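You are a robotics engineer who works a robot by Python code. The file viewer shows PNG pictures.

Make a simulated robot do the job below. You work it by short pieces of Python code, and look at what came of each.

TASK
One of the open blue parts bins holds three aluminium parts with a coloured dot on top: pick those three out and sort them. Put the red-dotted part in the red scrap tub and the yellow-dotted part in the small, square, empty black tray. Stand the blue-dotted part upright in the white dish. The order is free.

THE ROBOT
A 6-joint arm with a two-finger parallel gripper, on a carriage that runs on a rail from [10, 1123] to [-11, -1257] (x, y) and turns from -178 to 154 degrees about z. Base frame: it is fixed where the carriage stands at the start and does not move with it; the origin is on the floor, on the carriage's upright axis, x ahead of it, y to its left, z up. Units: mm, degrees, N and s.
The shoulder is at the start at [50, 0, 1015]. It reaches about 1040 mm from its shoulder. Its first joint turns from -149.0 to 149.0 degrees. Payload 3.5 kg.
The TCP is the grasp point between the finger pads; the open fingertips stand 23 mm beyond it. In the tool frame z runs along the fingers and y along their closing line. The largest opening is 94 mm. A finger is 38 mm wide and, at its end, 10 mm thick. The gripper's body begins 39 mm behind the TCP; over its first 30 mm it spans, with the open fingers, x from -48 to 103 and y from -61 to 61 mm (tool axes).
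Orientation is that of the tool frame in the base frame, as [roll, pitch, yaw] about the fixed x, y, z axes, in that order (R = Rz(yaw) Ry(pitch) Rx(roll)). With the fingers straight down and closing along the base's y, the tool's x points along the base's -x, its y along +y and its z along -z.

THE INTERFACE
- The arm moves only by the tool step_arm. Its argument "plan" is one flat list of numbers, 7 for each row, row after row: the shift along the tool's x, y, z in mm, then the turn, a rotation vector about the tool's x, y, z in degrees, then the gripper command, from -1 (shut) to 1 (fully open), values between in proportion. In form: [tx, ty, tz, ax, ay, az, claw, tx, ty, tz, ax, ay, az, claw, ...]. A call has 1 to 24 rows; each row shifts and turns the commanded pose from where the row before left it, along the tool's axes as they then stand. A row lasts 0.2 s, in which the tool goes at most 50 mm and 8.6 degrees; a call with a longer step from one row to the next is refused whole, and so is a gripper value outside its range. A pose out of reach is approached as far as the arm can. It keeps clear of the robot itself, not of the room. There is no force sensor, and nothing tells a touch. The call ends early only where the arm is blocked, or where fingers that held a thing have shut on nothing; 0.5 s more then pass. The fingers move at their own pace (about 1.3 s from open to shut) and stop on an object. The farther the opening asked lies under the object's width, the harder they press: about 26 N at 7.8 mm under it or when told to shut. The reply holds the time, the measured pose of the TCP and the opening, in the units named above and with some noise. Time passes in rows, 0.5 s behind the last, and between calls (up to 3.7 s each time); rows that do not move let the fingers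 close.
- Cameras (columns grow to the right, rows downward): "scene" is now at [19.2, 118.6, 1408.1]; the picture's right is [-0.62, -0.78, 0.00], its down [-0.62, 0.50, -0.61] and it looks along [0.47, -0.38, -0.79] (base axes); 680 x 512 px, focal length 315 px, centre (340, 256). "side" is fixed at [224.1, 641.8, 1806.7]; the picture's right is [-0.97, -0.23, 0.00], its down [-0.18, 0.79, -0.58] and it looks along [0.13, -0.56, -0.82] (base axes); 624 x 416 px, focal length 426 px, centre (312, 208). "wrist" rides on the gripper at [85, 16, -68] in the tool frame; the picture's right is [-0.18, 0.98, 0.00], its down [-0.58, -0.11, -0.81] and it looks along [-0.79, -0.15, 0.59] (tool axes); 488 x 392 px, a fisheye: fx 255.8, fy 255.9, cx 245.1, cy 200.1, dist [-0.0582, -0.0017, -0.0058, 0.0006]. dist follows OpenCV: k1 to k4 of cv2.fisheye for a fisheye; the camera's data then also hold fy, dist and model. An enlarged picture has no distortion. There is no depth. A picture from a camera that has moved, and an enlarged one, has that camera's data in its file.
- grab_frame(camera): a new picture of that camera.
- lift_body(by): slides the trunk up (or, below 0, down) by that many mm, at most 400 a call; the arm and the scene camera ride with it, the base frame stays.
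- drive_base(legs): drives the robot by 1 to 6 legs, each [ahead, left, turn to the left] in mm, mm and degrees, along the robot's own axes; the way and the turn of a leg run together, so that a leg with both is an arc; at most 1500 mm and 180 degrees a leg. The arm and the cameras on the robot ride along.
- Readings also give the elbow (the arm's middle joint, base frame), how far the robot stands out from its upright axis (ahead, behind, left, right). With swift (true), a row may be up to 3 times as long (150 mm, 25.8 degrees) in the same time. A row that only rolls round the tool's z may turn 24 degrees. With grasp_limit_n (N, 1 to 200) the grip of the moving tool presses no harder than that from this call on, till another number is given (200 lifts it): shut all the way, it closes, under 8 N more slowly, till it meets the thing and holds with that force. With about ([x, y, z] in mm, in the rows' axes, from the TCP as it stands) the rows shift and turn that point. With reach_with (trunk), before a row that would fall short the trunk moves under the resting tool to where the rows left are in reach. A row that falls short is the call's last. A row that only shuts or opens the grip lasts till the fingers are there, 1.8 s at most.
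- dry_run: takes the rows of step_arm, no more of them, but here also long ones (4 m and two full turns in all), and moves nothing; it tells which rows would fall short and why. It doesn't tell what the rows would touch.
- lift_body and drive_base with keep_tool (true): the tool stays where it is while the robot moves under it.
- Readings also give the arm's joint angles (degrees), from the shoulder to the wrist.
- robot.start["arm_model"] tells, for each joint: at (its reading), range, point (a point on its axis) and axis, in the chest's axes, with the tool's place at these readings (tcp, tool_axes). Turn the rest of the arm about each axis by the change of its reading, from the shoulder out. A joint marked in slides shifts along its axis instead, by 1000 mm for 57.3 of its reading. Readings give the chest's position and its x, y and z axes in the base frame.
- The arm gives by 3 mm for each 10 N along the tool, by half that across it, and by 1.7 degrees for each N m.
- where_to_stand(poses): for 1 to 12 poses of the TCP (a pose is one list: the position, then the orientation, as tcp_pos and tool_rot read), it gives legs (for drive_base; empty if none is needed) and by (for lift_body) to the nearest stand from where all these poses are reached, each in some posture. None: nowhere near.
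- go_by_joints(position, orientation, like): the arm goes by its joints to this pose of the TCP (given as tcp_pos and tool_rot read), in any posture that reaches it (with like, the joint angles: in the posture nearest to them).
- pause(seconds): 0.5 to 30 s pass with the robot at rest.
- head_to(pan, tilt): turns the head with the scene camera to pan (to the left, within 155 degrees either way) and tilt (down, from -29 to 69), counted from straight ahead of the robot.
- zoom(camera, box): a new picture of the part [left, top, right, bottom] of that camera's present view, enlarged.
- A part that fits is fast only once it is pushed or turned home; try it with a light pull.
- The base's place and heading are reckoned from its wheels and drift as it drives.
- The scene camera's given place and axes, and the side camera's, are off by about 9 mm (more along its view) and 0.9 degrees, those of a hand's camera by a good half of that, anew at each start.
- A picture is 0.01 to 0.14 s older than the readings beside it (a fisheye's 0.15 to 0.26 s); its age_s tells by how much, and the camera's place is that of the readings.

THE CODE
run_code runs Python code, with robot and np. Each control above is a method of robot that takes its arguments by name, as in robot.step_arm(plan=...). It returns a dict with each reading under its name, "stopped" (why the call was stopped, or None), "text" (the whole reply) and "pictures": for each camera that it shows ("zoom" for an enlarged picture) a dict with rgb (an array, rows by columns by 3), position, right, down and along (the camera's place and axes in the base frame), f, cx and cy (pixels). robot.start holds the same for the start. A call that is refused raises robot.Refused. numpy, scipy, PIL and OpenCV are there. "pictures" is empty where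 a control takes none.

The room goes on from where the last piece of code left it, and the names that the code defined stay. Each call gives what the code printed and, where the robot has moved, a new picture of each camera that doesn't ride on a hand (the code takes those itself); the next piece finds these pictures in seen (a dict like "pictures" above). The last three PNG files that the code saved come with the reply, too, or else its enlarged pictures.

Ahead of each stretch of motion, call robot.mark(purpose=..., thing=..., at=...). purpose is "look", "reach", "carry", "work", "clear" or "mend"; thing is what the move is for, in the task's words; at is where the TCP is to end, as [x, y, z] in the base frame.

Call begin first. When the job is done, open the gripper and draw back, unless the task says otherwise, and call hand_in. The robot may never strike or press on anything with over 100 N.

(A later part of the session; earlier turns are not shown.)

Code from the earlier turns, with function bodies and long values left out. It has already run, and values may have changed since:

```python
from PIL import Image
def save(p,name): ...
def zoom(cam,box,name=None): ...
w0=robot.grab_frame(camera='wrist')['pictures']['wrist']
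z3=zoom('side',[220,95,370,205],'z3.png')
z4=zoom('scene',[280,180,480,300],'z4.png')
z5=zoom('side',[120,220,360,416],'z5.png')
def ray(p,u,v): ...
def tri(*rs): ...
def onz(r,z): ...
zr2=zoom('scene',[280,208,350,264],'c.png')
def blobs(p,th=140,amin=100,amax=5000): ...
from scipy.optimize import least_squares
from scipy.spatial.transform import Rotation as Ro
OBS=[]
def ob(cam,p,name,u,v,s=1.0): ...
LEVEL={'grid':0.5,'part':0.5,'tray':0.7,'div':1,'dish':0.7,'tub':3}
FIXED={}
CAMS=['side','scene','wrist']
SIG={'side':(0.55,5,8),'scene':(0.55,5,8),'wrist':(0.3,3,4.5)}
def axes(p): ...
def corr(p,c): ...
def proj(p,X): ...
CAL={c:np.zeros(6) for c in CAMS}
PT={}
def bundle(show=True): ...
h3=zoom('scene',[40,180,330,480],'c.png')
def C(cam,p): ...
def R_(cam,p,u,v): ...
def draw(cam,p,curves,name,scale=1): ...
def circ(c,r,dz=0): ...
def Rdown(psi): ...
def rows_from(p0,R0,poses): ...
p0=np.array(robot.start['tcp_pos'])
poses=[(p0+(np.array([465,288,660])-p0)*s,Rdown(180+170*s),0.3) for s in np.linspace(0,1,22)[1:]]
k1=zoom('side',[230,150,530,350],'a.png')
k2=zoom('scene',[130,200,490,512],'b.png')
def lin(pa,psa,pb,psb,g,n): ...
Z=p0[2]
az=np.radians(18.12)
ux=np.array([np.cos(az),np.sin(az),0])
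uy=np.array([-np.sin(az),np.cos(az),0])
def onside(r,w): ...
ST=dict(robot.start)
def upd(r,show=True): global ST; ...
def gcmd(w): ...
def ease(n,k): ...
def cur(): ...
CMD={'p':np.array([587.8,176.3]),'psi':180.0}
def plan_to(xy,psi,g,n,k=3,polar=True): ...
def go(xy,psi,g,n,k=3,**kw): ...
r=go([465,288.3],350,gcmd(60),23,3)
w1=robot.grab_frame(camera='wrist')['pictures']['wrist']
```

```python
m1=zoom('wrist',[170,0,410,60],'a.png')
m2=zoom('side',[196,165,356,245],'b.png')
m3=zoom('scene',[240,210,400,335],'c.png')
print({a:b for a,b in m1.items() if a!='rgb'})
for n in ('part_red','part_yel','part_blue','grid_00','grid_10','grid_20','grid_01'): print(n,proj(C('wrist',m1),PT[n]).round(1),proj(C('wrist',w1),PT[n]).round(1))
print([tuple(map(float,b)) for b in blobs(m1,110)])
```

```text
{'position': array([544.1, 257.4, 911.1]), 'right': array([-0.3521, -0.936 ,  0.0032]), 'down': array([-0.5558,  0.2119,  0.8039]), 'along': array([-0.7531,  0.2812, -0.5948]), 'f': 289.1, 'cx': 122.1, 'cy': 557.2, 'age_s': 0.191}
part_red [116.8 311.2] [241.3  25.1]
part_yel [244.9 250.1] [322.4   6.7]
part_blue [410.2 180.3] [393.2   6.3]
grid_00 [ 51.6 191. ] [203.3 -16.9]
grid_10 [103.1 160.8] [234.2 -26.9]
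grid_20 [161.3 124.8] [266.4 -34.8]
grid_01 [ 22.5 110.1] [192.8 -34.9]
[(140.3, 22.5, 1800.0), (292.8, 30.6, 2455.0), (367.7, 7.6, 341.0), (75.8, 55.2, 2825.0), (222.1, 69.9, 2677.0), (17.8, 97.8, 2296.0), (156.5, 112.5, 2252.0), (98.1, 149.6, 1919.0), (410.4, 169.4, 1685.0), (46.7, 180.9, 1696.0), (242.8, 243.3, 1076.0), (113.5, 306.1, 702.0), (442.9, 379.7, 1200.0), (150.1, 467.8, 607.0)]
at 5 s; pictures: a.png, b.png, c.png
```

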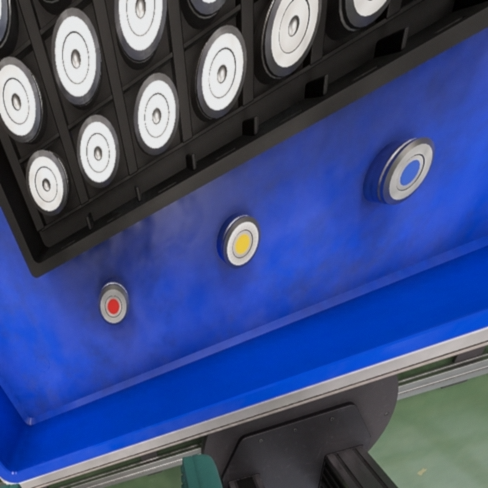

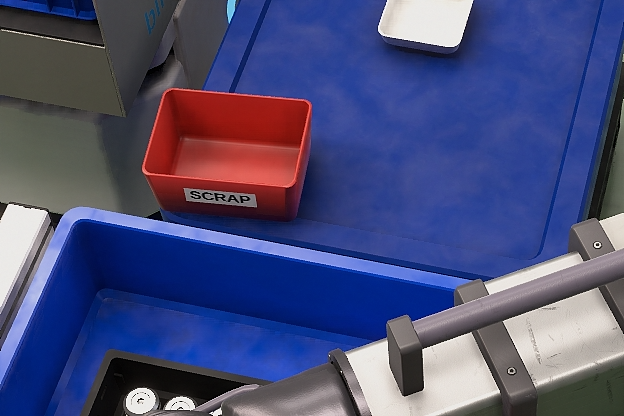

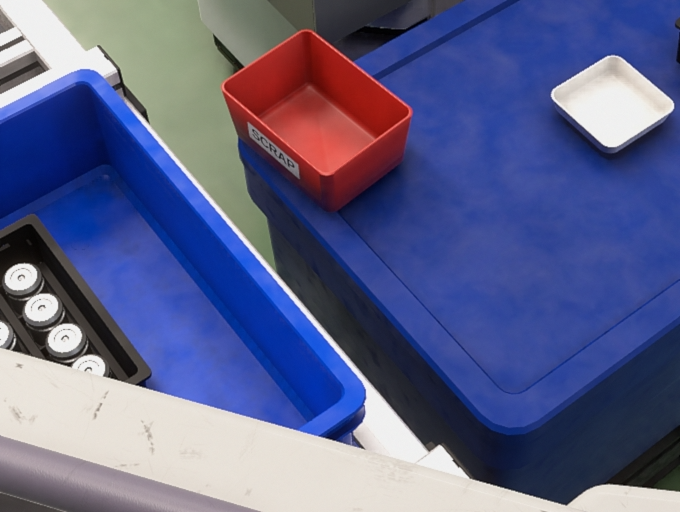

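```python
for n,uv in [('part_red',(113.5,306.1)),('part_yel',(242.8,243.5)),('part_blue',(411,171.5)),('grid_00',(46.7,182)),('grid_10',(98.1,150.5)),('grid_20',(156.5,114)),('grid_30',(222.1,71.5)),('grid_11',(75.8,57))]:
    ob('wrist',m1,n,*uv,0.8 if n in('part_red','part_yel') else 1.5)
ob('side',m2,'tub_c',293,186,1.5);ob('scene',zr2,'tub_c',357,409,4)
ob('side',m2,'lab1',184,188,1);ob('scene',zr2,'lab1',179.5,290,2)
ob('side',m2,'lab2',255,194,1);ob('scene',zr2,'lab2',294,385,2)
ob('side',m2,'lab3',257,207.5,1);ob('scene',zr2,'lab3',297,418,2)
ob('scene',m3,'grid_73',21,277,.8);ob('scene',m3,'grid_72',41,308.5,.8);ob('scene',m3,'grid_71',64,339,.8)
def bundle(show=('part','dish','tray','tub','div')):
    names=sorted({o[2] for o in OBS if o[2] not in FIXED})
    X0=[]
    for n in names:
        rs=[ray(corr(o[1],CAL[o[0]]),o[3],o[4]) for o in OBS if o[2]==n]
        X0.append(PT.get(n, tri(*rs)[0] if len(rs)>1 else onz(rs[0],550)))
    idx={n:i for i,n in enumerate(names)}
    pics={};poses={}
    for k,o in enumerate(OBS):
        key=(o[0],tuple(o[1]['position']),tuple(o[1]['along']),o[1]['f'],o[1]['cx'],o[1]['cy'])
        pics.setdefault(key,[]).append(o)
        if o[0]!='side': poses.setdefault(key[:3],len(poses))
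    nc=len(CAMS);npz=len(poses);off=6*nc+6*npz
    psig=np.concatenate([[.12]*3+[.6]*3 if k[0]=='wrist' else [.04]*3+[.4]*3 for k in poses])
    def res(x):
        Cc={c:x[6*i:6*i+6] for i,c in enumerate(CAMS)};P=x[off:].reshape(-1,3);N=x[6*nc:off].reshape(-1,6);r=[]
        for key,os in pics.items():
            q=corr(os[0][1],Cc[key[0]]+(N[poses[key[:3]]] if key[:3] in poses else 0))
            XX=np.array([FIXED[o[2]] if o[2] in FIXED else P[idx[o[2]]] for o in os])
            r.append(((proj(q,XX)-np.array([o[3:5] for o in os]))/np.array([[o[5]] for o in os])).ravel())
        for c in CAMS:
            a,b,d=SIG[c]; r.append(Cc[c]/np.array([a,a,a,b,b,d]))
        r.append(N.ravel()/psig)
        for g,s in LEVEL.items():
            zz=np.array([P[idx[n],2] for n in names if n.startswith(g+'_')])
            if len(zz): r.append((zz-zz.mean())/s)
        return np.concatenate(r)
    s=least_squares(res,np.concatenate([CAL[c] for c in CAMS]+[np.zeros(6*npz)]+X0),x_scale='jac')
    cov=np.linalg.pinv(s.jac.T@s.jac);sd=np.sqrt(np.diag(cov))
    for i,c in enumerate(CAMS): CAL[c]=s.x[6*i:6*i+6]; print(c,CAL[c].round(2),sd[6*i:6*i+6].round(2))
    for k,i in poses.items(): NUI[k]=s.x[6*nc+6*i:6*nc+6*i+6]
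    for n,i in idx.items():
        PT[n]=s.x[off+3*i:off+3*i+3]
        if n.split('_')[0] in show: print(n,PT[n].round(1),sd[off+3*i:off+3*i+3].round(1))
    print('rms',np.sqrt((s.fun**2).mean()),'max',np.abs(s.fun).max())
NUI={}
def C(cam,p): return corr(p,CAL[cam]+NUI.get((cam,tuple(p['position']),tuple(p['along'])),0))
bundle(('part','dish','tray','tub'))
print('bin -x+y',tri(R_('side',z5,392,414),R_('scene',h3,175,473),R_('wrist',m1,8,480)))
print('bin +x-y',tri(R_('side',m2,70,209),R_('scene',m3,87,69)))
print('bin -x-y',onz(R_('scene',m3,366,397),630))
print('floor corner',tri(R_('side',m2,100,290),R_('scene',m3,106,165)))
```

```text
side [ 0.3  -0.36  0.49 -2.25 -2.66  7.39] [0.16 0.18 0.23 3.89 3.96 6.23]
scene [ 0.28  0.21 -0.46  2.82 -0.08 -9.05] [0.19 0.19 0.22 3.25 3.59 4.38]
wrist [0.03 0.09 0.12 3.23 0.09 3.09] [0.24 0.22 0.21 1.32 2.55 2.43]
dish_a [ 578.4 -577.2  494.5] [4.  7.1 7.1]
dish_b [ 495.4 -577.6  494.5] [3.8 7.1 7.1]
dish_c [ 494.4 -495.4  494.5] [3.5 6.4 7.1]
dish_d [ 578.5 -495.7  494.5] [3.7 6.4 7.1]
part_blue [461.1  49.8 545.7] [1.1 1.5 4.8]
part_red [467.3 289.6 545.6] [0.9 0.9 4.8]
part_yel [466.7 170.1 545.6] [0.8 0.9 4.8]
tray_a [ 583.7 -787.1  523.6] [4.8 9.4 7.5]
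tray_b [ 434.3 -814.2  523.6] [4.6 9.8 7.5]
tray_c [ 404.9 -658.2  523.6] [4.  8.3 7.5]
tray_d [ 554.7 -630.8  523.5] [4.2 8.  7.5]
tub_a [ 752.8 -335.6  541.2] [3.8 5.  6.4]
tub_b [ 609.5 -350.9  542.5] [3.3 5.  6.4]
tub_c [ 598.  -248.5  541.8] [2.9 4.2 6.3]
tub_d [ 741.8 -233.9  540.9] [3.4 4.1 6.3]
rms 0.26591433872915515 max 1.1399795998708366
bin -x+y (array([373.6, 462.9, 624.8]), [5.3, 2.8, 3.4])
bin +x-y (array([ 757.8, -123.5,  624.2]), [0.3, 0.3])
bin -x-y [ 366.3 -119.7  630. ]
floor corner (array([ 746.8, -112.1,  515.6]), [0.1, 0.1])
at 5 s; pictures: none, as the robot has not moved
```

```python
robot.mark(purpose='reach',thing='red-dotted part',at=[467,290,550])
upd(robot.lift_body(by=-240))
w2=robot.grab_frame(camera='wrist')['pictures']['wrist'];save(w2,'a.png')
def zat(cam,X,half,name=None):
    f=robot.grab_frame(camera=cam)['pictures'][cam]
    u,v=proj(C(cam,f),X);H,W=f['rgb'].shape[:2]
    return zoom(cam,[max(0,float(u-half)),max(0,float(v-half)),min(W,float(u+half)),min(H,float(v+half))],name)
m4=zat('wrist',PT['part_red'],50,'b.png')
m5=zat('wrist',PT['part_yel'],40,'c.png')
print(proj(C('wrist',m4),PT['part_red']),proj(C('wrist',m5),PT['part_yel']))
```

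```text
{'t': 8.2, 'tcp_pos': [463.0, 287.5, 603.1], 'tool_rot': [179.8, -0.1, -10.1], 'gripper_width': 59.7, 'joint angles': [-34.9, 0.0, 3.0, 3.0, -0.2, -90.0, -135.0], 'chest position': [-0.4, 0.0, 774.7], 'stopped': None}
[252.1707133  274.26946114] [161.58117395 398.98469226]
at 8 s; pictures: scene, side, a.png, b.png, c.png
```

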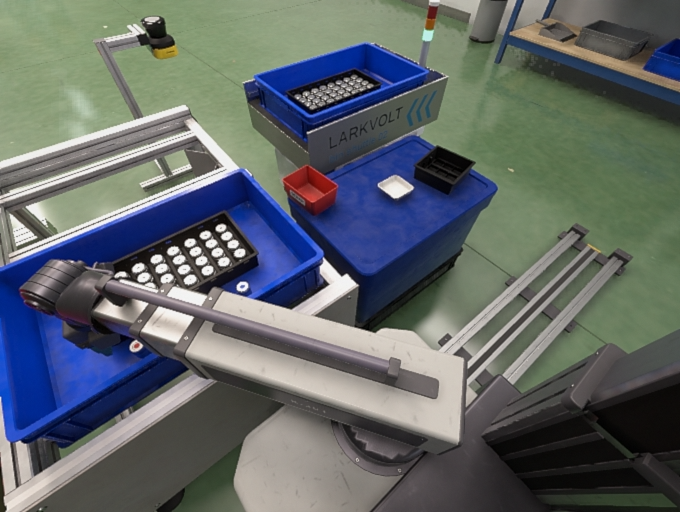

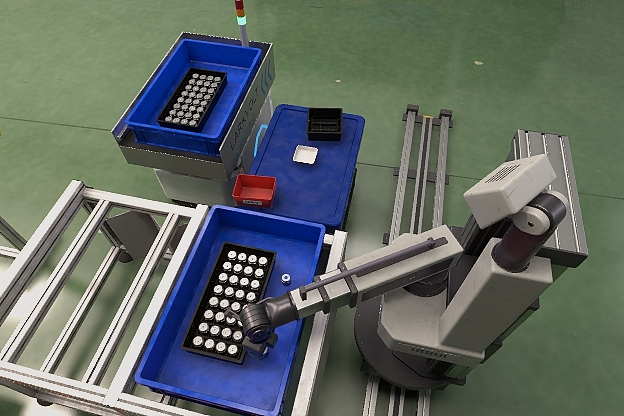

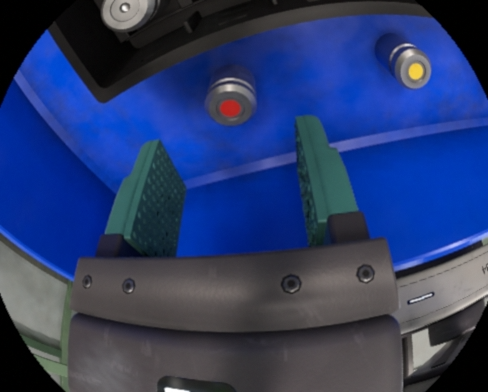

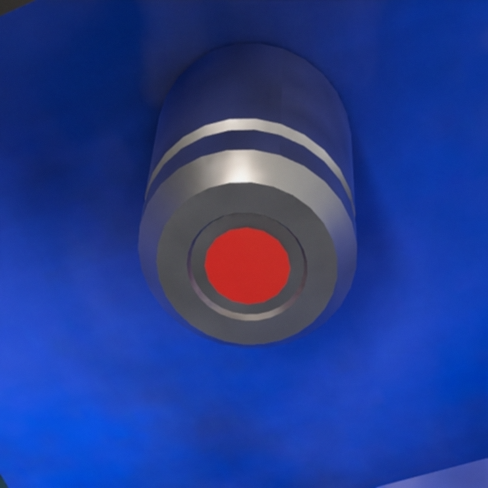

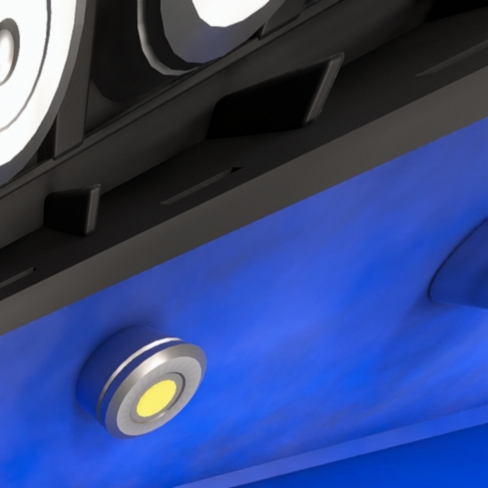

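```python
ob('wrist',m4,'part_red',247.7,265.5,2);ob('wrist',m5,'part_yel',156.5,398,1.5)
n1=zat('scene',[494,-722,500],38,'a.png')
n2=zat('scene',[536,-536,490],26,'b.png')
n3=zoom('scene',[150,160,350,300],'c.png')
for n in PT:
    if n.startswith(('tray','div')): print(n,proj(C('scene',n1),PT[n]).round(1))
    if n.startswith(('dish')): print(n,proj(C('scene',n2),PT[n]).round(1))
    if n.startswith(('tub','lab','part_blue','grid_7','grid_6')): print(n,proj(C('scene',n3),PT[n]).round(1))
print([tuple(map(float,b)) for b in blobs(n3,130)])
```

```text
dish_a [340.6 134.2]
dish_b [516.7 258.2]
dish_c [342.8 362.5]
dish_d [167.1 228.4]
div_a [302.2 180.2]
div_b [359.9 207.8]
div_c [420.4 235.9]
div_d [485.6 264.3]
div_e [328.4 237.4]
div_f [390.9 266.2]
div_g [319.  244.8]
div_h [381.3 273.9]
div_i [286.6 275.2]
div_j [349.5 306.6]
grid_60 [250.6 362.8]
grid_61 [228.2 330.9]
grid_62 [207.8 301. ]
grid_63 [187.8 272.5]
grid_70 [304.5 332.5]
grid_71 [282.  303.9]
grid_72 [259.8 276.2]
grid_73 [240.7 248.2]
part_blue [314.6 447. ]
tray_a [301.3  90.1]
tray_b [563.3 205.5]
tray_c [410.9 359. ]
tray_d [138.2 226.7]
tub_a [533.6  35.4]
tub_b [638.4 105.2]
tub_d [449.3  83.3]
lab1 [475.  117.8]
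lab2 [525.4 155.1]
lab3 [527.  172.9]
tub_c [553.  160.7]
[(110.2, 44.0, 1582.0), (22.0, 24.8, 102.0), (26.4, 82.5, 834.0), (241.6, 249.2, 622.0), (188.5, 273.5, 670.0), (261.1, 276.7, 686.0), (136.4, 299.2, 711.0), (208.6, 301.9, 725.0), (283.5, 304.8, 719.0), (78.9, 326.7, 761.0), (155.3, 329.2, 778.0), (229.1, 332.2, 776.0), (305.8, 334.1, 765.0), (22.8, 355.0, 835.0), (99.3, 357.2, 824.0), (175.3, 360.7, 827.0), (251.4, 364.1, 832.0), (40.0, 386.3, 892.0), (116.1, 390.0, 893.0), (195.8, 393.2, 886.0), (57.2, 421.3, 910.0), (136.7, 424.9, 956.0), (314.3, 448.3, 945.0), (11.1, 454.8, 489.0), (126.4, 480.5, 4602.0), (295.1, 495.0, 4683.0), (59.8, 491.9, 1142.0)]
at 8 s; pictures: a.png, b.png, c.png
```

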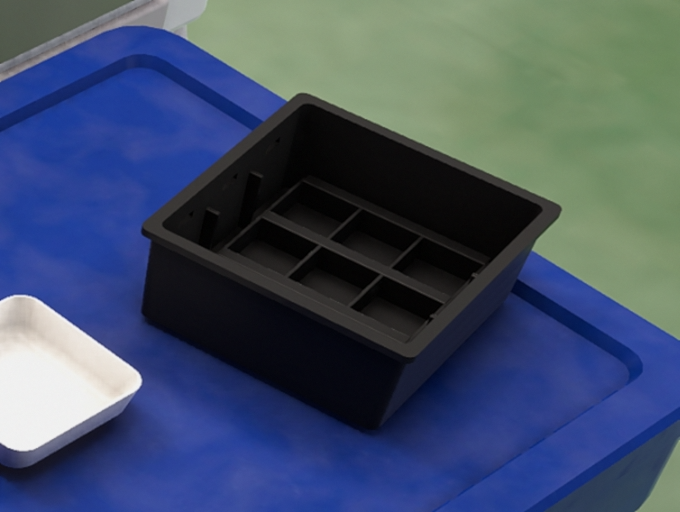

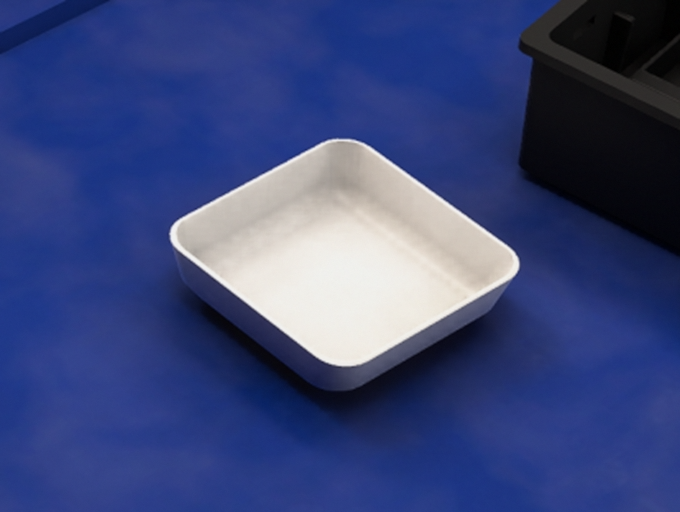

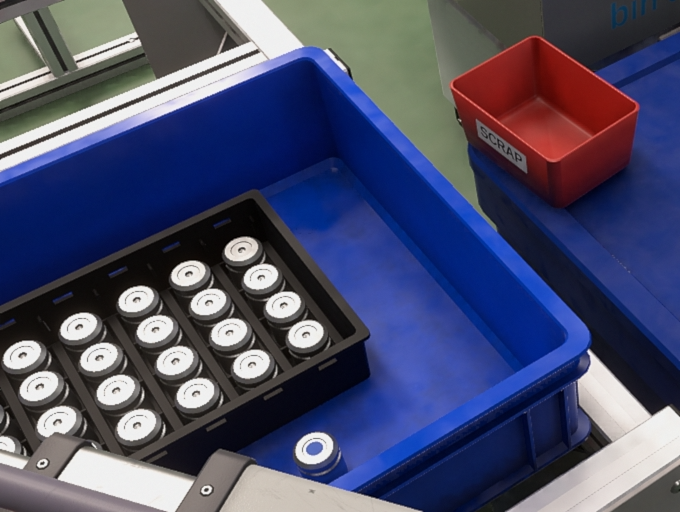

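```python
for n,uv in [('grid_73',(241.6,249.2)),('grid_72',(261.1,276.7)),('grid_71',(283.5,304.8)),('grid_70',(305.8,334.1)),('grid_63',(188.5,273.5)),('grid_62',(208.6,301.9)),('grid_61',(229.1,332.2)),('grid_60',(251.4,364.1)),('grid_50',(195.8,393.2)),('grid_40',(136.7,424.9)),('grid_33',(22.8,355)),('part_blue',(314.3,448.3))]: ob('scene',n3,n,*uv,.6)
for n,uv in [('tub_a',(536,37)),('tub_b',(639,106)),('tub_c',(554,162)),('tub_d',(451,84.5)),('lab1',(476,119.5)),('lab2',(526,156.5)),('lab3',(527,174))]: ob('scene',n3,n,*uv,1.5)
for n,uv in [('tray_a',(302,92)),('tray_b',(564,207)),('tray_c',(411,360)),('tray_d',(139,228)),('div_a',(303,182)),('div_b',(360,209.5)),('div_c',(421,237)),('div_e',(330,238)),('div_f',(391,267.5)),('div_g',(320,246)),('div_h',(382,275)),('div_i',(287,276)),('div_j',(350,307.5))]: ob('scene',n1,n,*uv,2.5)
for n,uv in [('dish_a',(343,138.5)),('dish_b',(519,262)),('dish_c',(343,366)),('dish_d',(170,232))]: ob('scene',n2,n,*uv,4)
bundle(('part','dish','tray','tub'))
c=PT['part_red']
draw('wrist',m4,[circ(c,12.5),circ(c,15.5,-3.5),circ(c,15.5,-35)],'a.png',1.5)
f1=zoom('wrist',[110,90,370,260],'b.png')
def toolpts(P):
    p,R=cur();return p+R.apply(np.array(P,float))
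w=29.85
draw('wrist',f1,[toolpts([[19,s*w,-20],[19,s*w,23],[-19,s*w,23],[-19,s*w,-20]]) for s in(1,-1)]+[toolpts([[19,s*w,23],[19,s*(w+10),23],[19,s*(w+10),0]]) for s in(1,-1)],'b.png',2)
```

```text
side [ 0.3  -0.33  0.51 -2.03 -2.35  3.1 ] [0.14 0.16 0.22 3.6  3.67 3.59]
scene [  0.22   0.22  -0.47   4.69  -0.63 -11.21] [0.12 0.16 0.2  2.34 2.71 3.  ]
wrist [ 0.01  0.04  0.08  3.58 -0.74  3.55] [0.19 0.21 0.18 0.96 2.36 1.98]
dish_a [ 578.4 -581.6  490.6] [3.6 3.5 4.5]
dish_b [ 495.  -582.1  490.7] [3.5 3.5 4.5]
dish_c [ 494.3 -499.2  490.7] [3.2 3.2 4.5]
dish_d [ 578.6 -499.8  490.6] [3.3 3.2 4.5]
part_blue [460.8  49.5 542.8] [1.  0.9 3.2]
part_red [467.2 290.1 542.4] [0.7 0.7 3.2]
part_yel [466.4 170.  542.5] [0.7 0.7 3.2]
tray_a [ 583.2 -791.   521.2] [4.3 4.4 4.6]
tray_b [ 433.3 -818.4  521.3] [4.3 4.6 4.6]
tray_c [ 403.9 -661.9  521.3] [3.7 4.  4.6]
tray_d [ 554.2 -634.3  521.2] [3.8 3.8 4.6]
tub_a [ 754.2 -339.7  536.7] [3.2 2.8 4.4]
tub_b [ 610.1 -354.1  539. ] [3.  2.7 4.4]
tub_c [ 598.5 -251.2  538. ] [2.6 2.3 4.3]
tub_d [ 743.2 -236.9  536.9] [2.9 2.4 4.3]
rms 0.2697684898303767 max 1.4008219521959389
at 8 s; pictures: a.png, b.png
```

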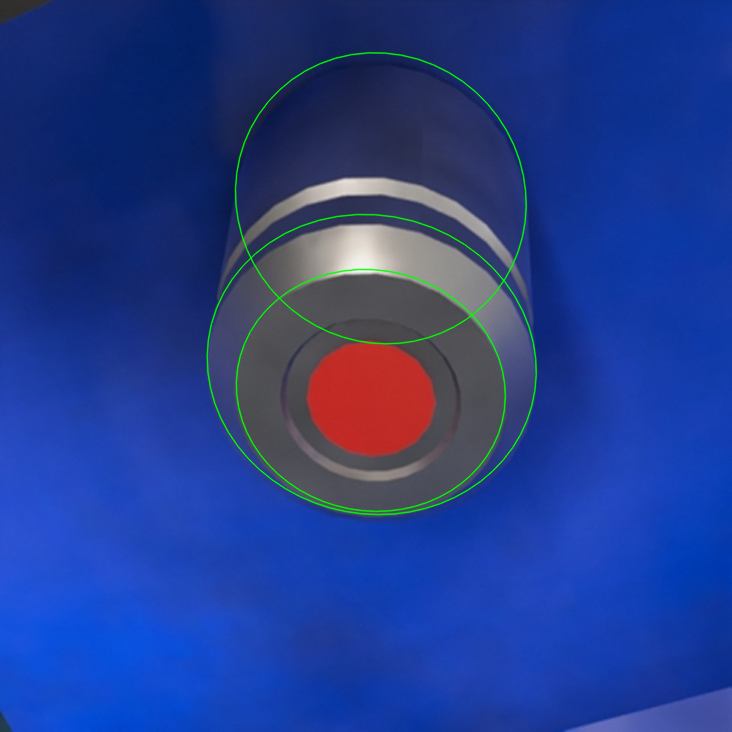

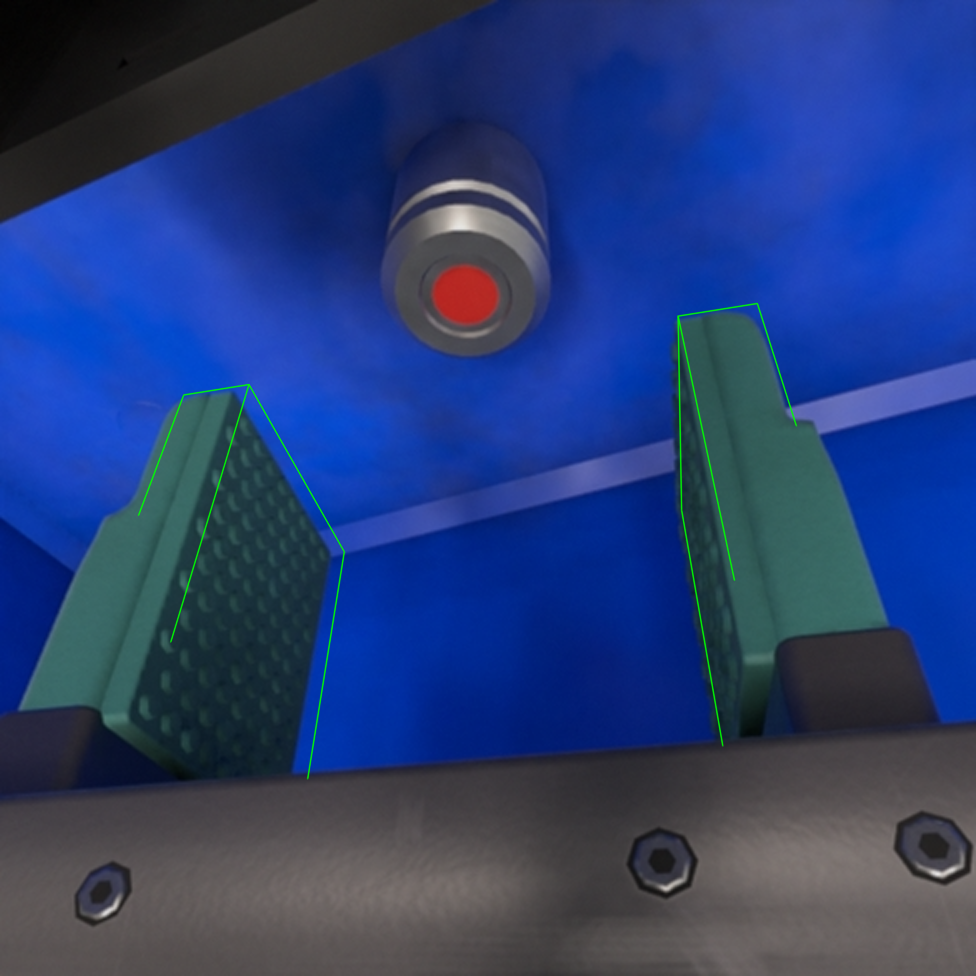

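```python
CMD['p']=np.array([463.9,287.9])
robot.mark(purpose='reach',thing='red-dotted part',at=[467,290,548])
go([467.2,290.1],350,gcmd(60),1,1)
upd(robot.lift_body(by=547.5-603.0))
upd(robot.step_arm(plan=[0,0,0,0,0,0,-1]))
f2=zoom('wrist',[150,100,330,260],'a.png')
```

```text
{'t': 9.0, 'tcp_pos': [468.0, 290.1, 602.7], 'tool_rot': [179.8, -0.1, -10.1], 'gripper_width': 59.7, 'joint angles': [-34.8, 0.0, 3.1, 3.1, -0.2, -90.0, -135.0], 'chest position': [-0.4, 0.0, 775.1], 'stopped': None}
{'t': 10.2, 'tcp_pos': [466.6, 289.1, 548.5], 'tool_rot': [179.8, -0.1, -10.1], 'gripper_width': 59.7, 'joint angles': [-34.8, 0.0, 3.1, 3.1, -0.2, -90.0, -135.0], 'chest position': [0.7, -0.4, 719.6], 'stopped': None}
{'t': 11.4, 'tcp_pos': [466.6, 289.1, 548.5], 'tool_rot': [179.8, -0.1, -9.9], 'gripper_width': 29.9, 'joint angles': [-34.8, 0.0, 3.1, 3.1, -0.2, -90.0, -135.3], 'chest position': [0.7, -0.4, 719.6], 'stopped': None}
at 11 s; pictures: scene, side, a.png
```

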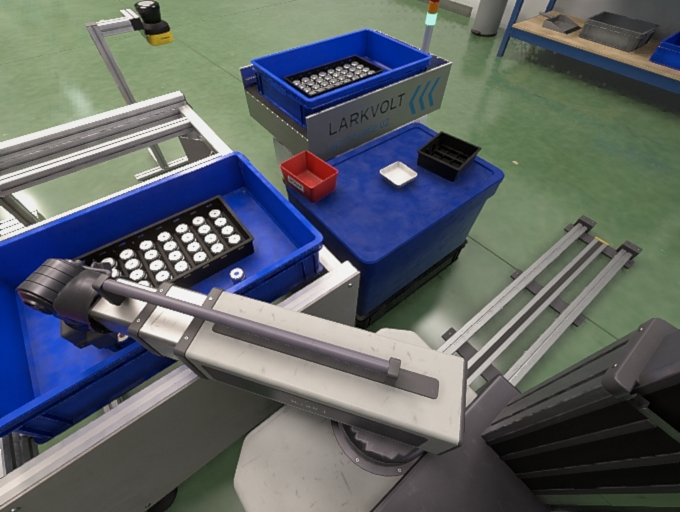

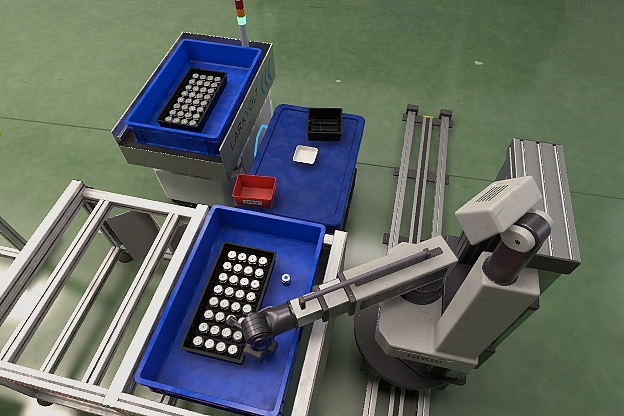

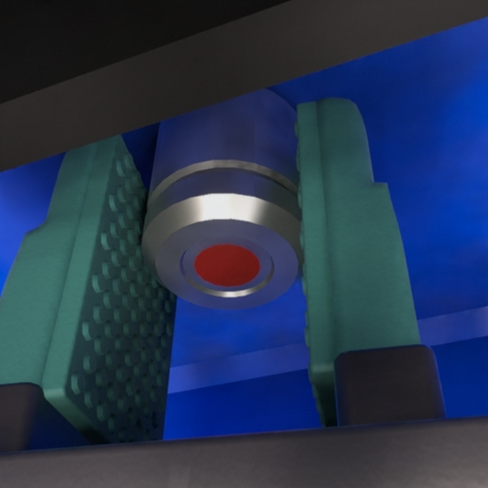

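```python
print(proj(C('wrist',f2),PT['part_red']))
robot.mark(purpose='carry',thing='red-dotted part',at=[676,-295,510])
upd(robot.lift_body(by=150))
go([676.5,-295.5],275.7,-1,22,4)
w3=robot.grab_frame(camera='wrist')['pictures']['wrist'];save(w3,'a.png')
q1=zat('wrist',[676,-295,520],85,'b.png')
for n in PT:
    if n.startswith(('tub')): print(n,proj(C('wrist',q1),PT[n]).round(1))
```

```text
[231.96655584 252.47076579]
{'t': 13.8, 'tcp_pos': [467.7, 289.2, 692.3], 'tool_rot': [179.8, -0.1, -9.9], 'gripper_width': 0.0, 'joint angles': [-34.8, 0.0, 3.1, 3.1, -0.2, -90.0, -135.3], 'chest position': [0.3, -0.4, 863.8], 'stopped': 'the held thing left the tool; the commanded pose is now the measured one'}
Traceback (most recent call last):
  File "code19", line 5, in <module>
    go([676.5,-295.5],275.7,-1,22,4)
    ~~^^^^^^^^^^^^^^^^^^^^^^^^^^^^^^
  File "code12", line 28, in go
    assert 'every row' in d,d
           ^^^^^^^^^^^^^^^^
AssertionError: would fall short: row 14 (row 14: the arm can't take that pose from this posture; short by 25.0 mm and 3.0 degrees; no clear posture reaches the last pose from here; with reach_with the robot looks for a place from which the rows are in reach)
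at 14 s; pictures: scene, side
```

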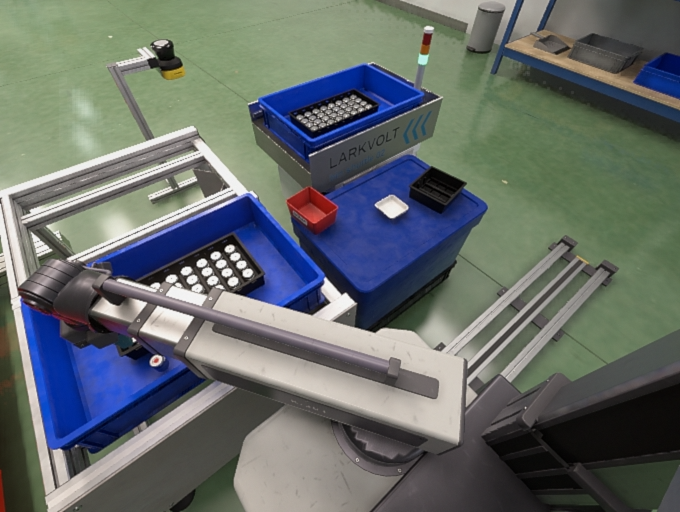

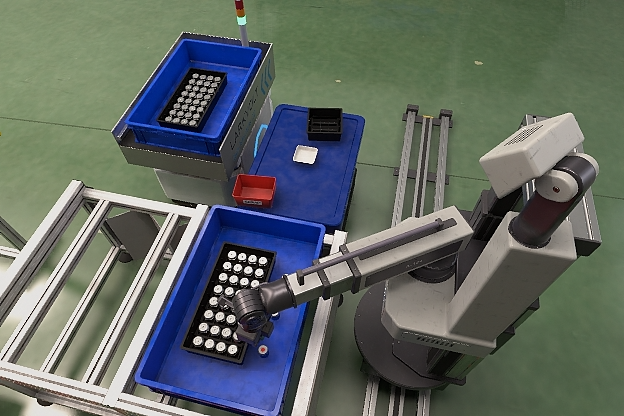

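```python
print(ST['text'])
w3=robot.grab_frame(camera='wrist')['pictures']['wrist'];save(w3,'a.png')
q1=zat('wrist',PT['part_red'],40,'b.png')
q2=zat('scene',PT['part_red'],25,'c.png')
c=PT['part_red']
draw('wrist',q1,[circ(c,12.5,1),circ(c,15.5,-33)],'b.png',1.5)
draw('scene',q2,[circ(c,12.5,1),circ(c,15.5,-33)],'c.png',1)
```

```text
t: 13.8
tcp_pos: [467.7, 289.2, 692.3]
tool_rot: [179.8, -0.1, -9.9]
gripper_width: 0.0
joint angles: [-34.8, 0.0, 3.1, 3.1, -0.2, -90.0, -135.3]
elbow: [383.9, 231.1, 862.2]
trunk travel left (down, up): [-389.0, 581.0]
robot x, y, heading: [1.9, 0.2, 0.0]
stands out: [580.0, 219.0, 1334.0, 1468.0]
chest position: [0.3, -0.4, 863.8]
chest axes: [[1.0, 0.0, 0.0001], [0.0, 1.0, 0.0001], [-0.0001, -0.0001, 1.0]]
head pan, tilt: [-38.7, 52.6]
stopped: the held thing left the tool; the commanded pose is now the measured one
at 14 s; pictures: a.png, b.png, c.png
```

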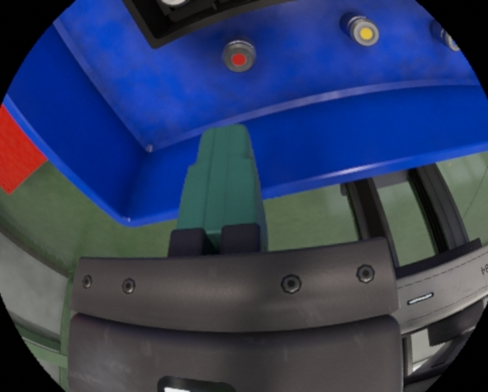

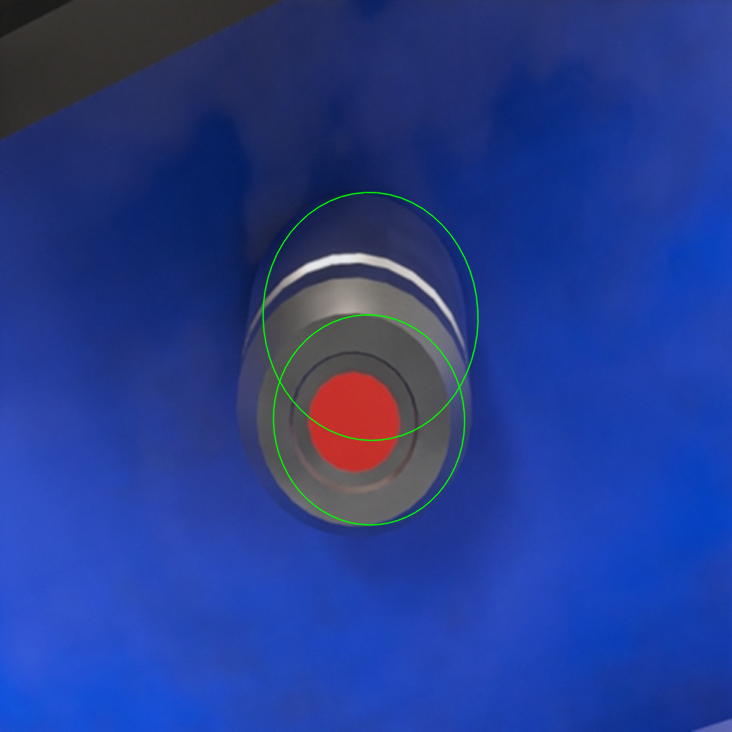

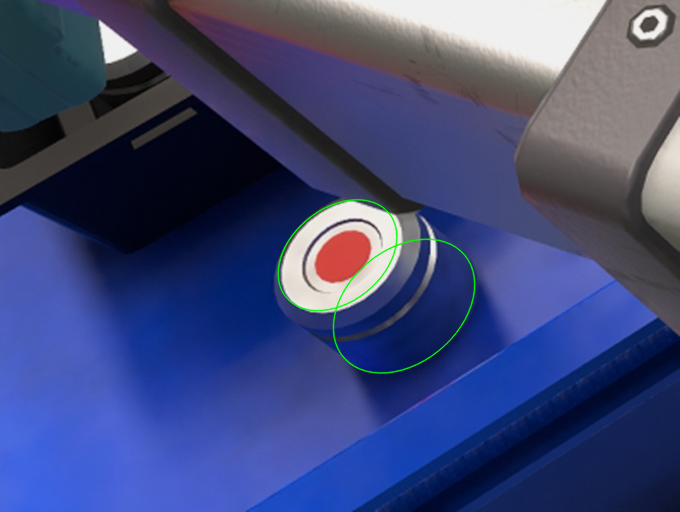

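```python
f3=zoom('wrist',[150,100,330,260],'a.png')
def toolcam(p,c=None):
    # the same picture's camera, in the tool frame
    q=dict(p);R0=Rdown(180);s=robot.start['pictures']['wrist']
    q['position']=np.array([85.,16,-68])
    for k in('right','down','along'): q[k]=R0.inv().apply(s[k])
    return corr(q,CAL['wrist'] if c is None else c)
for p,w,L,Rr in [(w0,94.1,(131,147),(333,114)),(f1,59.7,(117.5,196.5),(340,160)),(f2,29.9,(120,135),(298,104))]:
    q=toolcam(p);print(w,onz(ray(q,*L),23),onz(ray(q,*Rr),23))
q=toolcam(f2)
# top face outline in the grasp picture
pts=[(155,262),(298,266),(227,219.5),(228,309.5),(172,234),(283,238),(176,295),(281,295)]
def rs(x): return [np.linalg.norm(onz2(ray(q,*uv),x[2])[:2]-x[:2])-12.5 for uv in pts]
def onz2(r,z):
    o,d=r; return o+d*(z-o[2])/d[2]
s=least_squares(rs,[0,0,5]);print(s.x,np.round(s.fun,2))
q=C('wrist',q1);print(onz(ray(q,354/1.5,422/1.5),542.4))
Image.fromarray(w0['rgb'][90:270,90:410]).resize((1280,720),Image.BICUBIC).save('b.png')
```

```text
94.1 [ 17.5 -49.9  23. ] [17.9 45.5 23. ]
59.7 [ 17.6 -32.8  23. ] [18.  29.4 23. ]
29.9 [ 17.4 -17.9  23. ] [18.  13.9 23. ]
[ 0.31202505 -1.87381313  3.85569187] [ 0.08  0.06 -0.1  -0.08 -0.01  0.04  0.01  0.  ]
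[467.9 292.  542.4]
at 14 s; pictures: a.png, b.png
```

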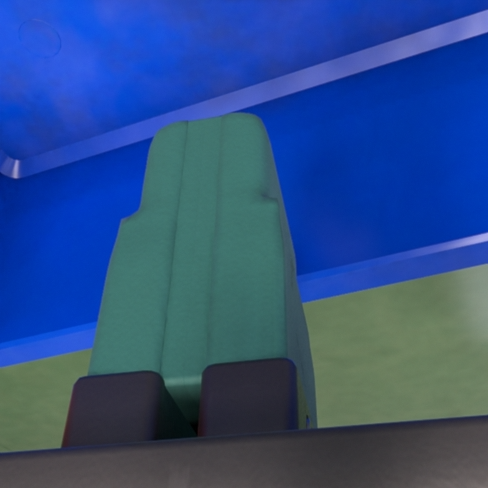

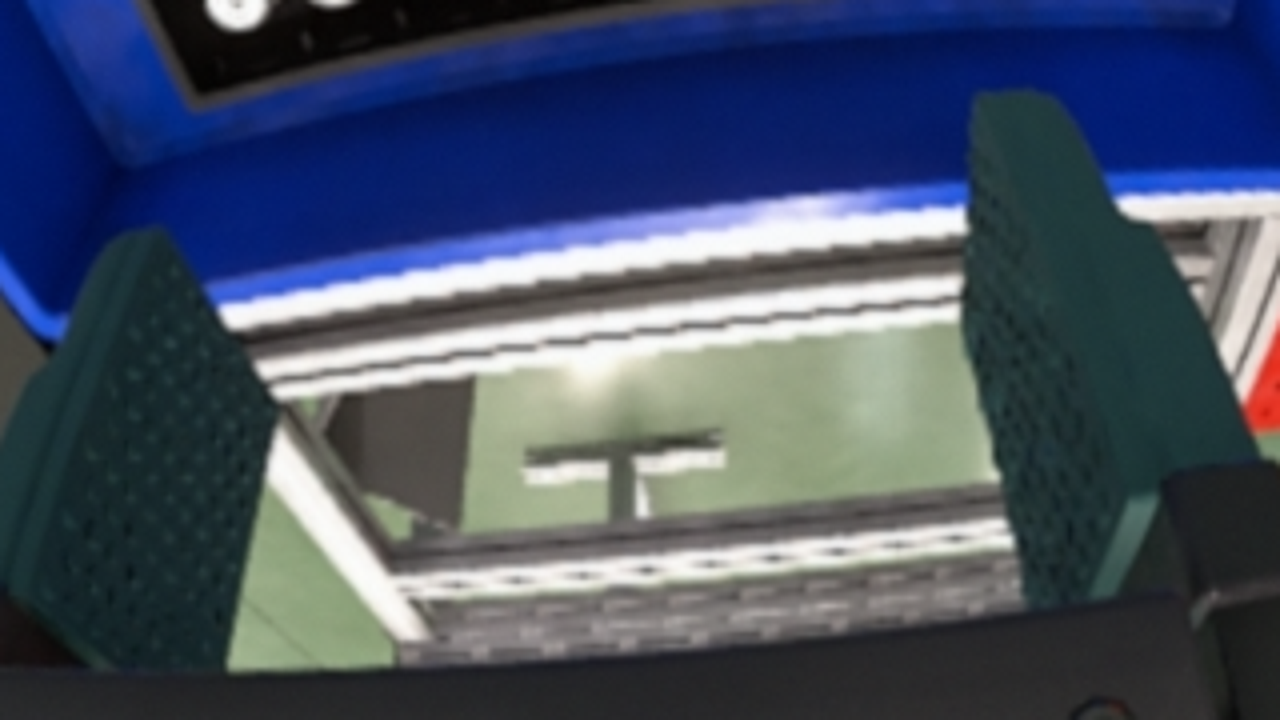

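```python
def plan_to(xy,psi,g,n,k=3):
    sh=np.array([50,0.]);a=CMD['p']-sh;b=np.array(xy,float)-sh
    ra,rb=np.linalg.norm(a),np.linalg.norm(b);ta,tb=np.arctan2(a[1],a[0]),np.arctan2(b[1],b[0])
    poses=[]
    for s in ease(n,k):
        r=ra+(rb-ra)*s;t=ta+(tb-ta)*s
        q=sh+r*np.array([np.cos(t),np.sin(t)])
        poses.append(([q[0],q[1],0],Rdown(CMD['psi']+(psi-CMD['psi'])*s),g))
    R0=CMD['R'] if CMD.get('R') is not None else Rdown(CMD['psi'])
    return rows_from([*CMD['p'],0],R0,poses)
def go(xy,psi,g,n,k=3,**kw):
    pl=plan_to(xy,psi,g,n,k)
    d=robot.dry_run(plan=pl)['text']
    assert 'every row' in d,d
    r=upd(robot.step_arm(plan=pl,**kw))
    CMD.update(p=np.array(xy,float),psi=psi,R=None)
    assert not r['stopped'],r['stopped']
    return r
def lift(by):
    r=upd(robot.lift_body(by=float(by))); assert not r['stopped'],r['stopped']; return r
CMD.update(p=np.array([467.2,289.6]),psi=350.1,R=Ro.from_euler('xyz',[179.8,-0.1,-9.9],degrees=True))
print(robot.dry_run(plan=plan_to([676.5,-295.5],275.7,-1,22,4))['text'])
robot.mark(purpose='mend',thing='red-dotted part',at=[467.5,290,539.5])
go([467.5,290.1],350,gcmd(60),2,1)
lift(711.3-863.8)
f4=zoom('wrist',[110,90,370,260],'a.png')
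```

```text
would fall short: row 16 (row 16: the arm can't take that pose from this posture; short by 12.0 mm and 1.0 degrees; another posture of the arm reaches the last pose; with reach_with the robot looks for a place from which the rows are in reach)
{'t': 14.9, 'tcp_pos': [468.4, 290.6, 692.0], 'tool_rot': [179.8, -0.1, -9.9], 'gripper_width': 59.9, 'joint angles': [-34.9, 0.0, 3.1, 3.1, -0.2, -90.0, -135.3], 'chest position': [0.3, -0.3, 864.0], 'stopped': None}
{'t': 17.2, 'tcp_pos': [468.6, 290.0, 538.8], 'tool_rot': [179.8, -0.1, -9.9], 'gripper_width': 59.9, 'joint angles': [-34.9, 0.0, 3.1, 3.1, -0.2, -90.0, -135.3], 'chest position': [-0.1, -0.1, 711.4], 'stopped': None}
at 17 s; pictures: scene, side, a.png
```

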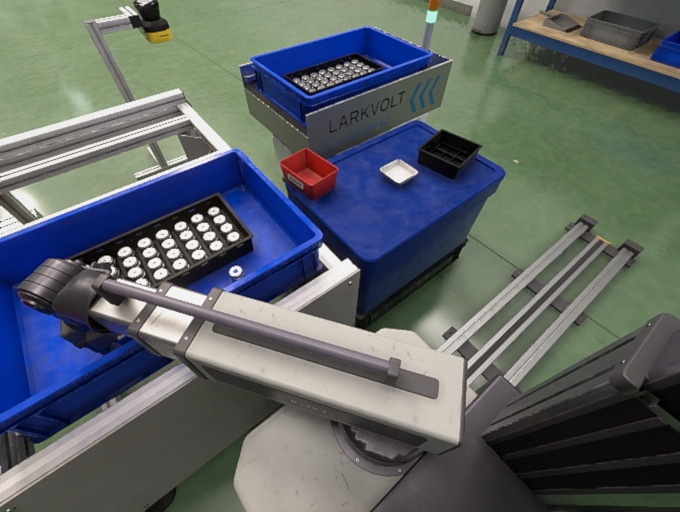

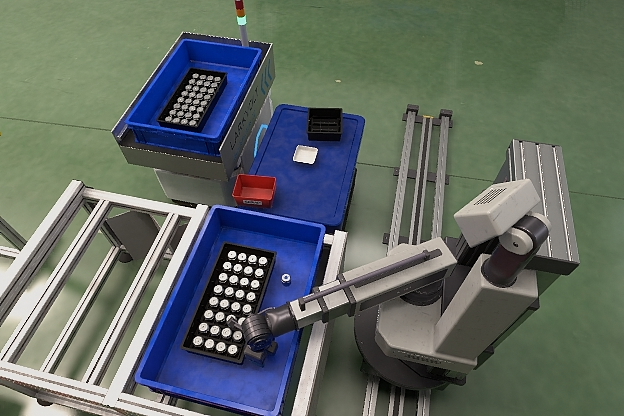

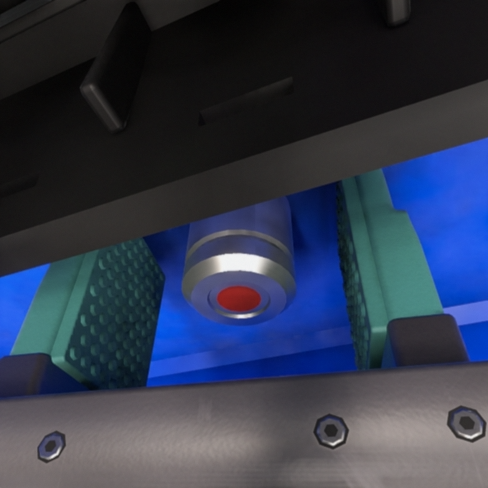

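```python
upd(robot.step_arm(plan=[0,0,0,0,0,0,-1]*3))
f5=zoom('wrist',[150,100,330,260],'a.png')
robot.mark(purpose='carry',thing='red-dotted part',at=[676,-295,508])
lift(150)
f6=zoom('wrist',[150,100,330,260],'b.png')
print(robot.dry_run(plan=plan_to([676.5,-295.5],275.7,-1,22,4))['text'])
```

```text
{'t': 18.7, 'tcp_pos': [468.6, 290.1, 538.8], 'tool_rot': [179.8, -0.1, -9.9], 'gripper_width': 30.0, 'joint angles': [-34.9, 0.0, 3.1, 3.1, -0.2, -90.0, -135.3], 'chest position': [-0.1, -0.1, 711.4], 'stopped': None}
{'t': 20.9, 'tcp_pos': [468.1, 289.5, 691.3], 'tool_rot': [179.8, -0.1, -9.9], 'gripper_width': 30.0, 'joint angles': [-34.9, 0.0, 3.1, 3.1, -0.2, -90.0, -135.3], 'chest position': [-0.1, -0.5, 861.2], 'stopped': None}
would fall short: row 16 (row 16: the arm can't take that pose from this posture; short by 12.0 mm and 1.0 degrees; another posture of the arm reaches the last pose; with reach_with the robot looks for a place from which the rows are in reach)
at 21 s; pictures: scene, side, a.png, b.png
```

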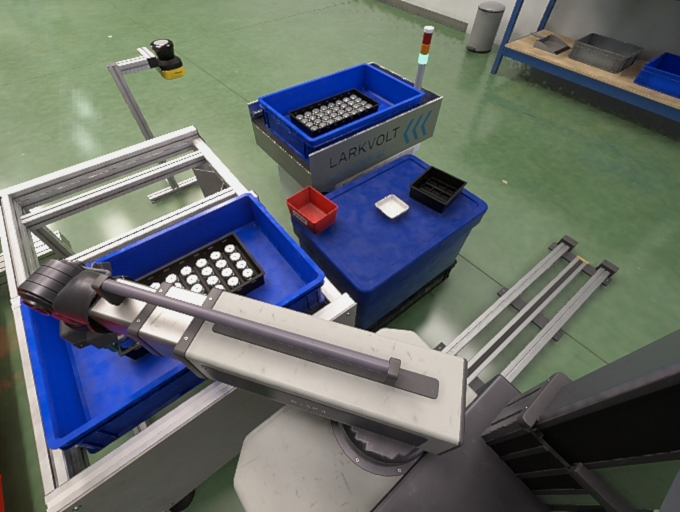

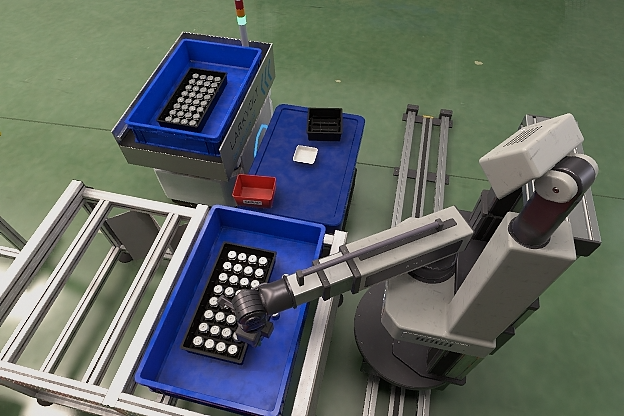

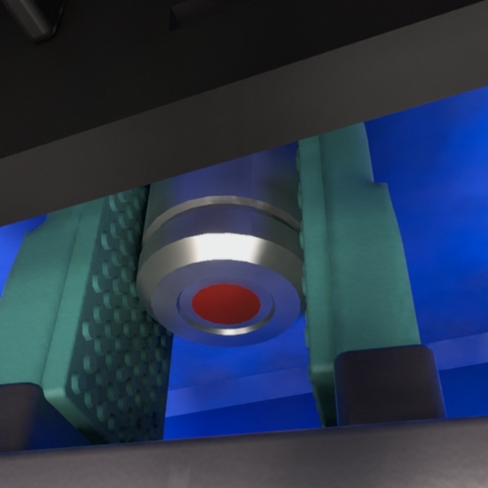

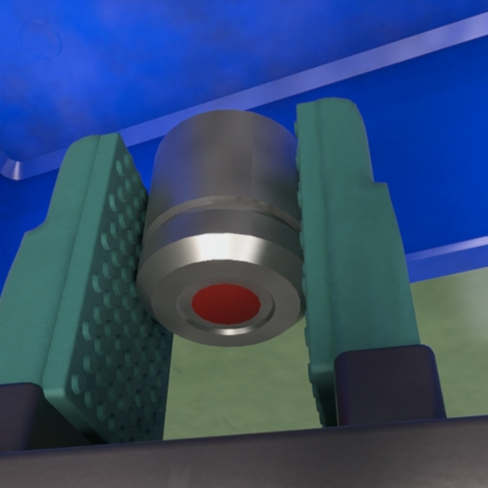

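```python
def dr(pl): return robot.dry_run(plan=pl)['text'][:130]
print(dr(plan_to([676.5,-295.5],275.7,-1,24,2)))
print(dr(plan_to([676.5,-295.5],275.7,-1,18,1)))
print('line',dr(rows_from([*CMD['p'],0],Rdown(350),lin([*CMD['p'],0],350,[676.5,-295.5,0],275.7,-1,22))))
for dz in (-2,-1,-.5,.5,1,2):
    pl=np.array(plan_to([676.5,-295.5],275.7,-1,22,4)).reshape(-1,7);pl[:,2]+=dz/22
    print(dz,dr(pl.ravel().tolist()))
```

```text
every row is in reach
would fall short: row 16 (row 16: the arm can't take that pose from this posture; short by 10.0 mm and 1.0 degrees; another postur
line every row is in reach
-2 would fall short: row 14 (row 14: the arm can't take that pose from this posture; short by 25.0 mm and 3.0 degrees; no clear postu
-1 would fall short: row 16 (row 16: the arm can't take that pose from this posture; short by 12.0 mm and 1.0 degrees; another postur
-0.5 would fall short: row 16 (row 16: the arm can't take that pose from this posture; short by 12.0 mm and 1.0 degrees; another postur
0.5 would fall short: row 16 (row 16: the arm can't take that pose from this posture; short by 12.0 mm and 1.0 degrees; another postur
1 would fall short: row 16 (row 16: the arm can't take that pose from this posture; short by 12.0 mm and 1.0 degrees; another postur
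2 every row is in reach
at 21 s; pictures: scene, side
```

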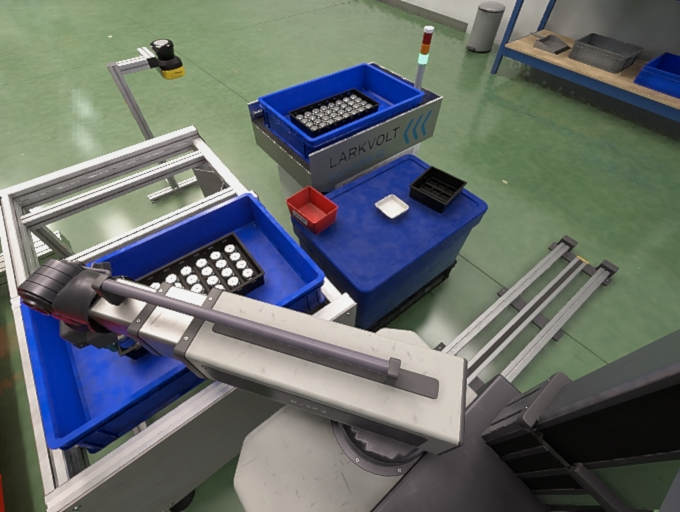

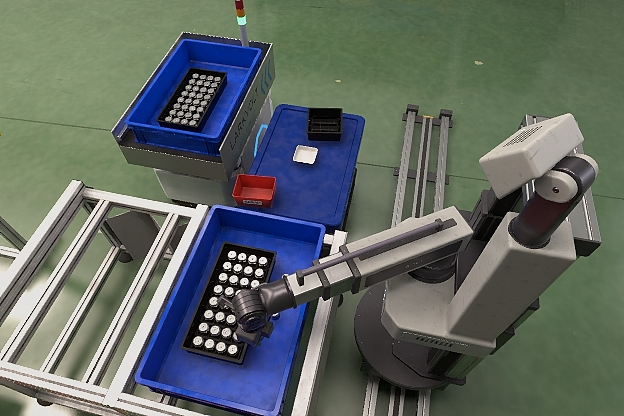

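```python
def zrange(pl,first=False):
    ok=[]
    for dz in np.arange(-6,10.1,1.0):
        a=np.array(pl).reshape(-1,7).copy()
        if first: a[0,2]+=dz
        else: a[:,2]+=dz/len(a)
        if 'every' in dr(a.ravel().tolist()): ok.append(float(dz))
    return ok
print('here',zrange([0,0,0,0,0,0,-1]))
print('short',zrange(plan_to([490,230],345,-1,2,1),True))
print('tub ramp',zrange(plan_to([676.5,-295.5],275.7,-1,22,4)))
print('tub first',zrange(plan_to([676.5,-295.5],275.7,-1,22,4),True))
```

```text
Traceback (most recent call last):
  File "code25", line 10, in <module>
    print('here',zrange([0,0,0,0,0,0,-1]))
                 ~~~~~~^^^^^^^^^^^^^^^^^^
  File "code25", line 7, in zrange
    else: a[:,2]+=dz/len(a)
          ^^^^^^^^^^^^^^^^^
numpy._core._exceptions._UFuncOutputCastingError: Cannot cast ufunc 'add' output from dtype('float64') to dtype('int64') with casting rule 'same_kind'
at 21 s; pictures: none, as the robot has not moved
```

```python
print('here',zrange([0.,0,0,0,0,0,-1]))
print('short',zrange(plan_to([490,230],345,-1,2,1),True))
print('tub ramp',zrange(plan_to([676.5,-295.5],275.7,-1,22,4)))
print('tub first',zrange(plan_to([676.5,-295.5],275.7,-1,22,4),True))
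```

```text
here [-2.0, -1.0, 0.0, 1.0, 2.0, 3.0]
short [-1.0, 0.0, 1.0, 2.0]
tub ramp [2.0, 3.0]
tub first [1.0]
at 21 s; pictures: scene, side
```

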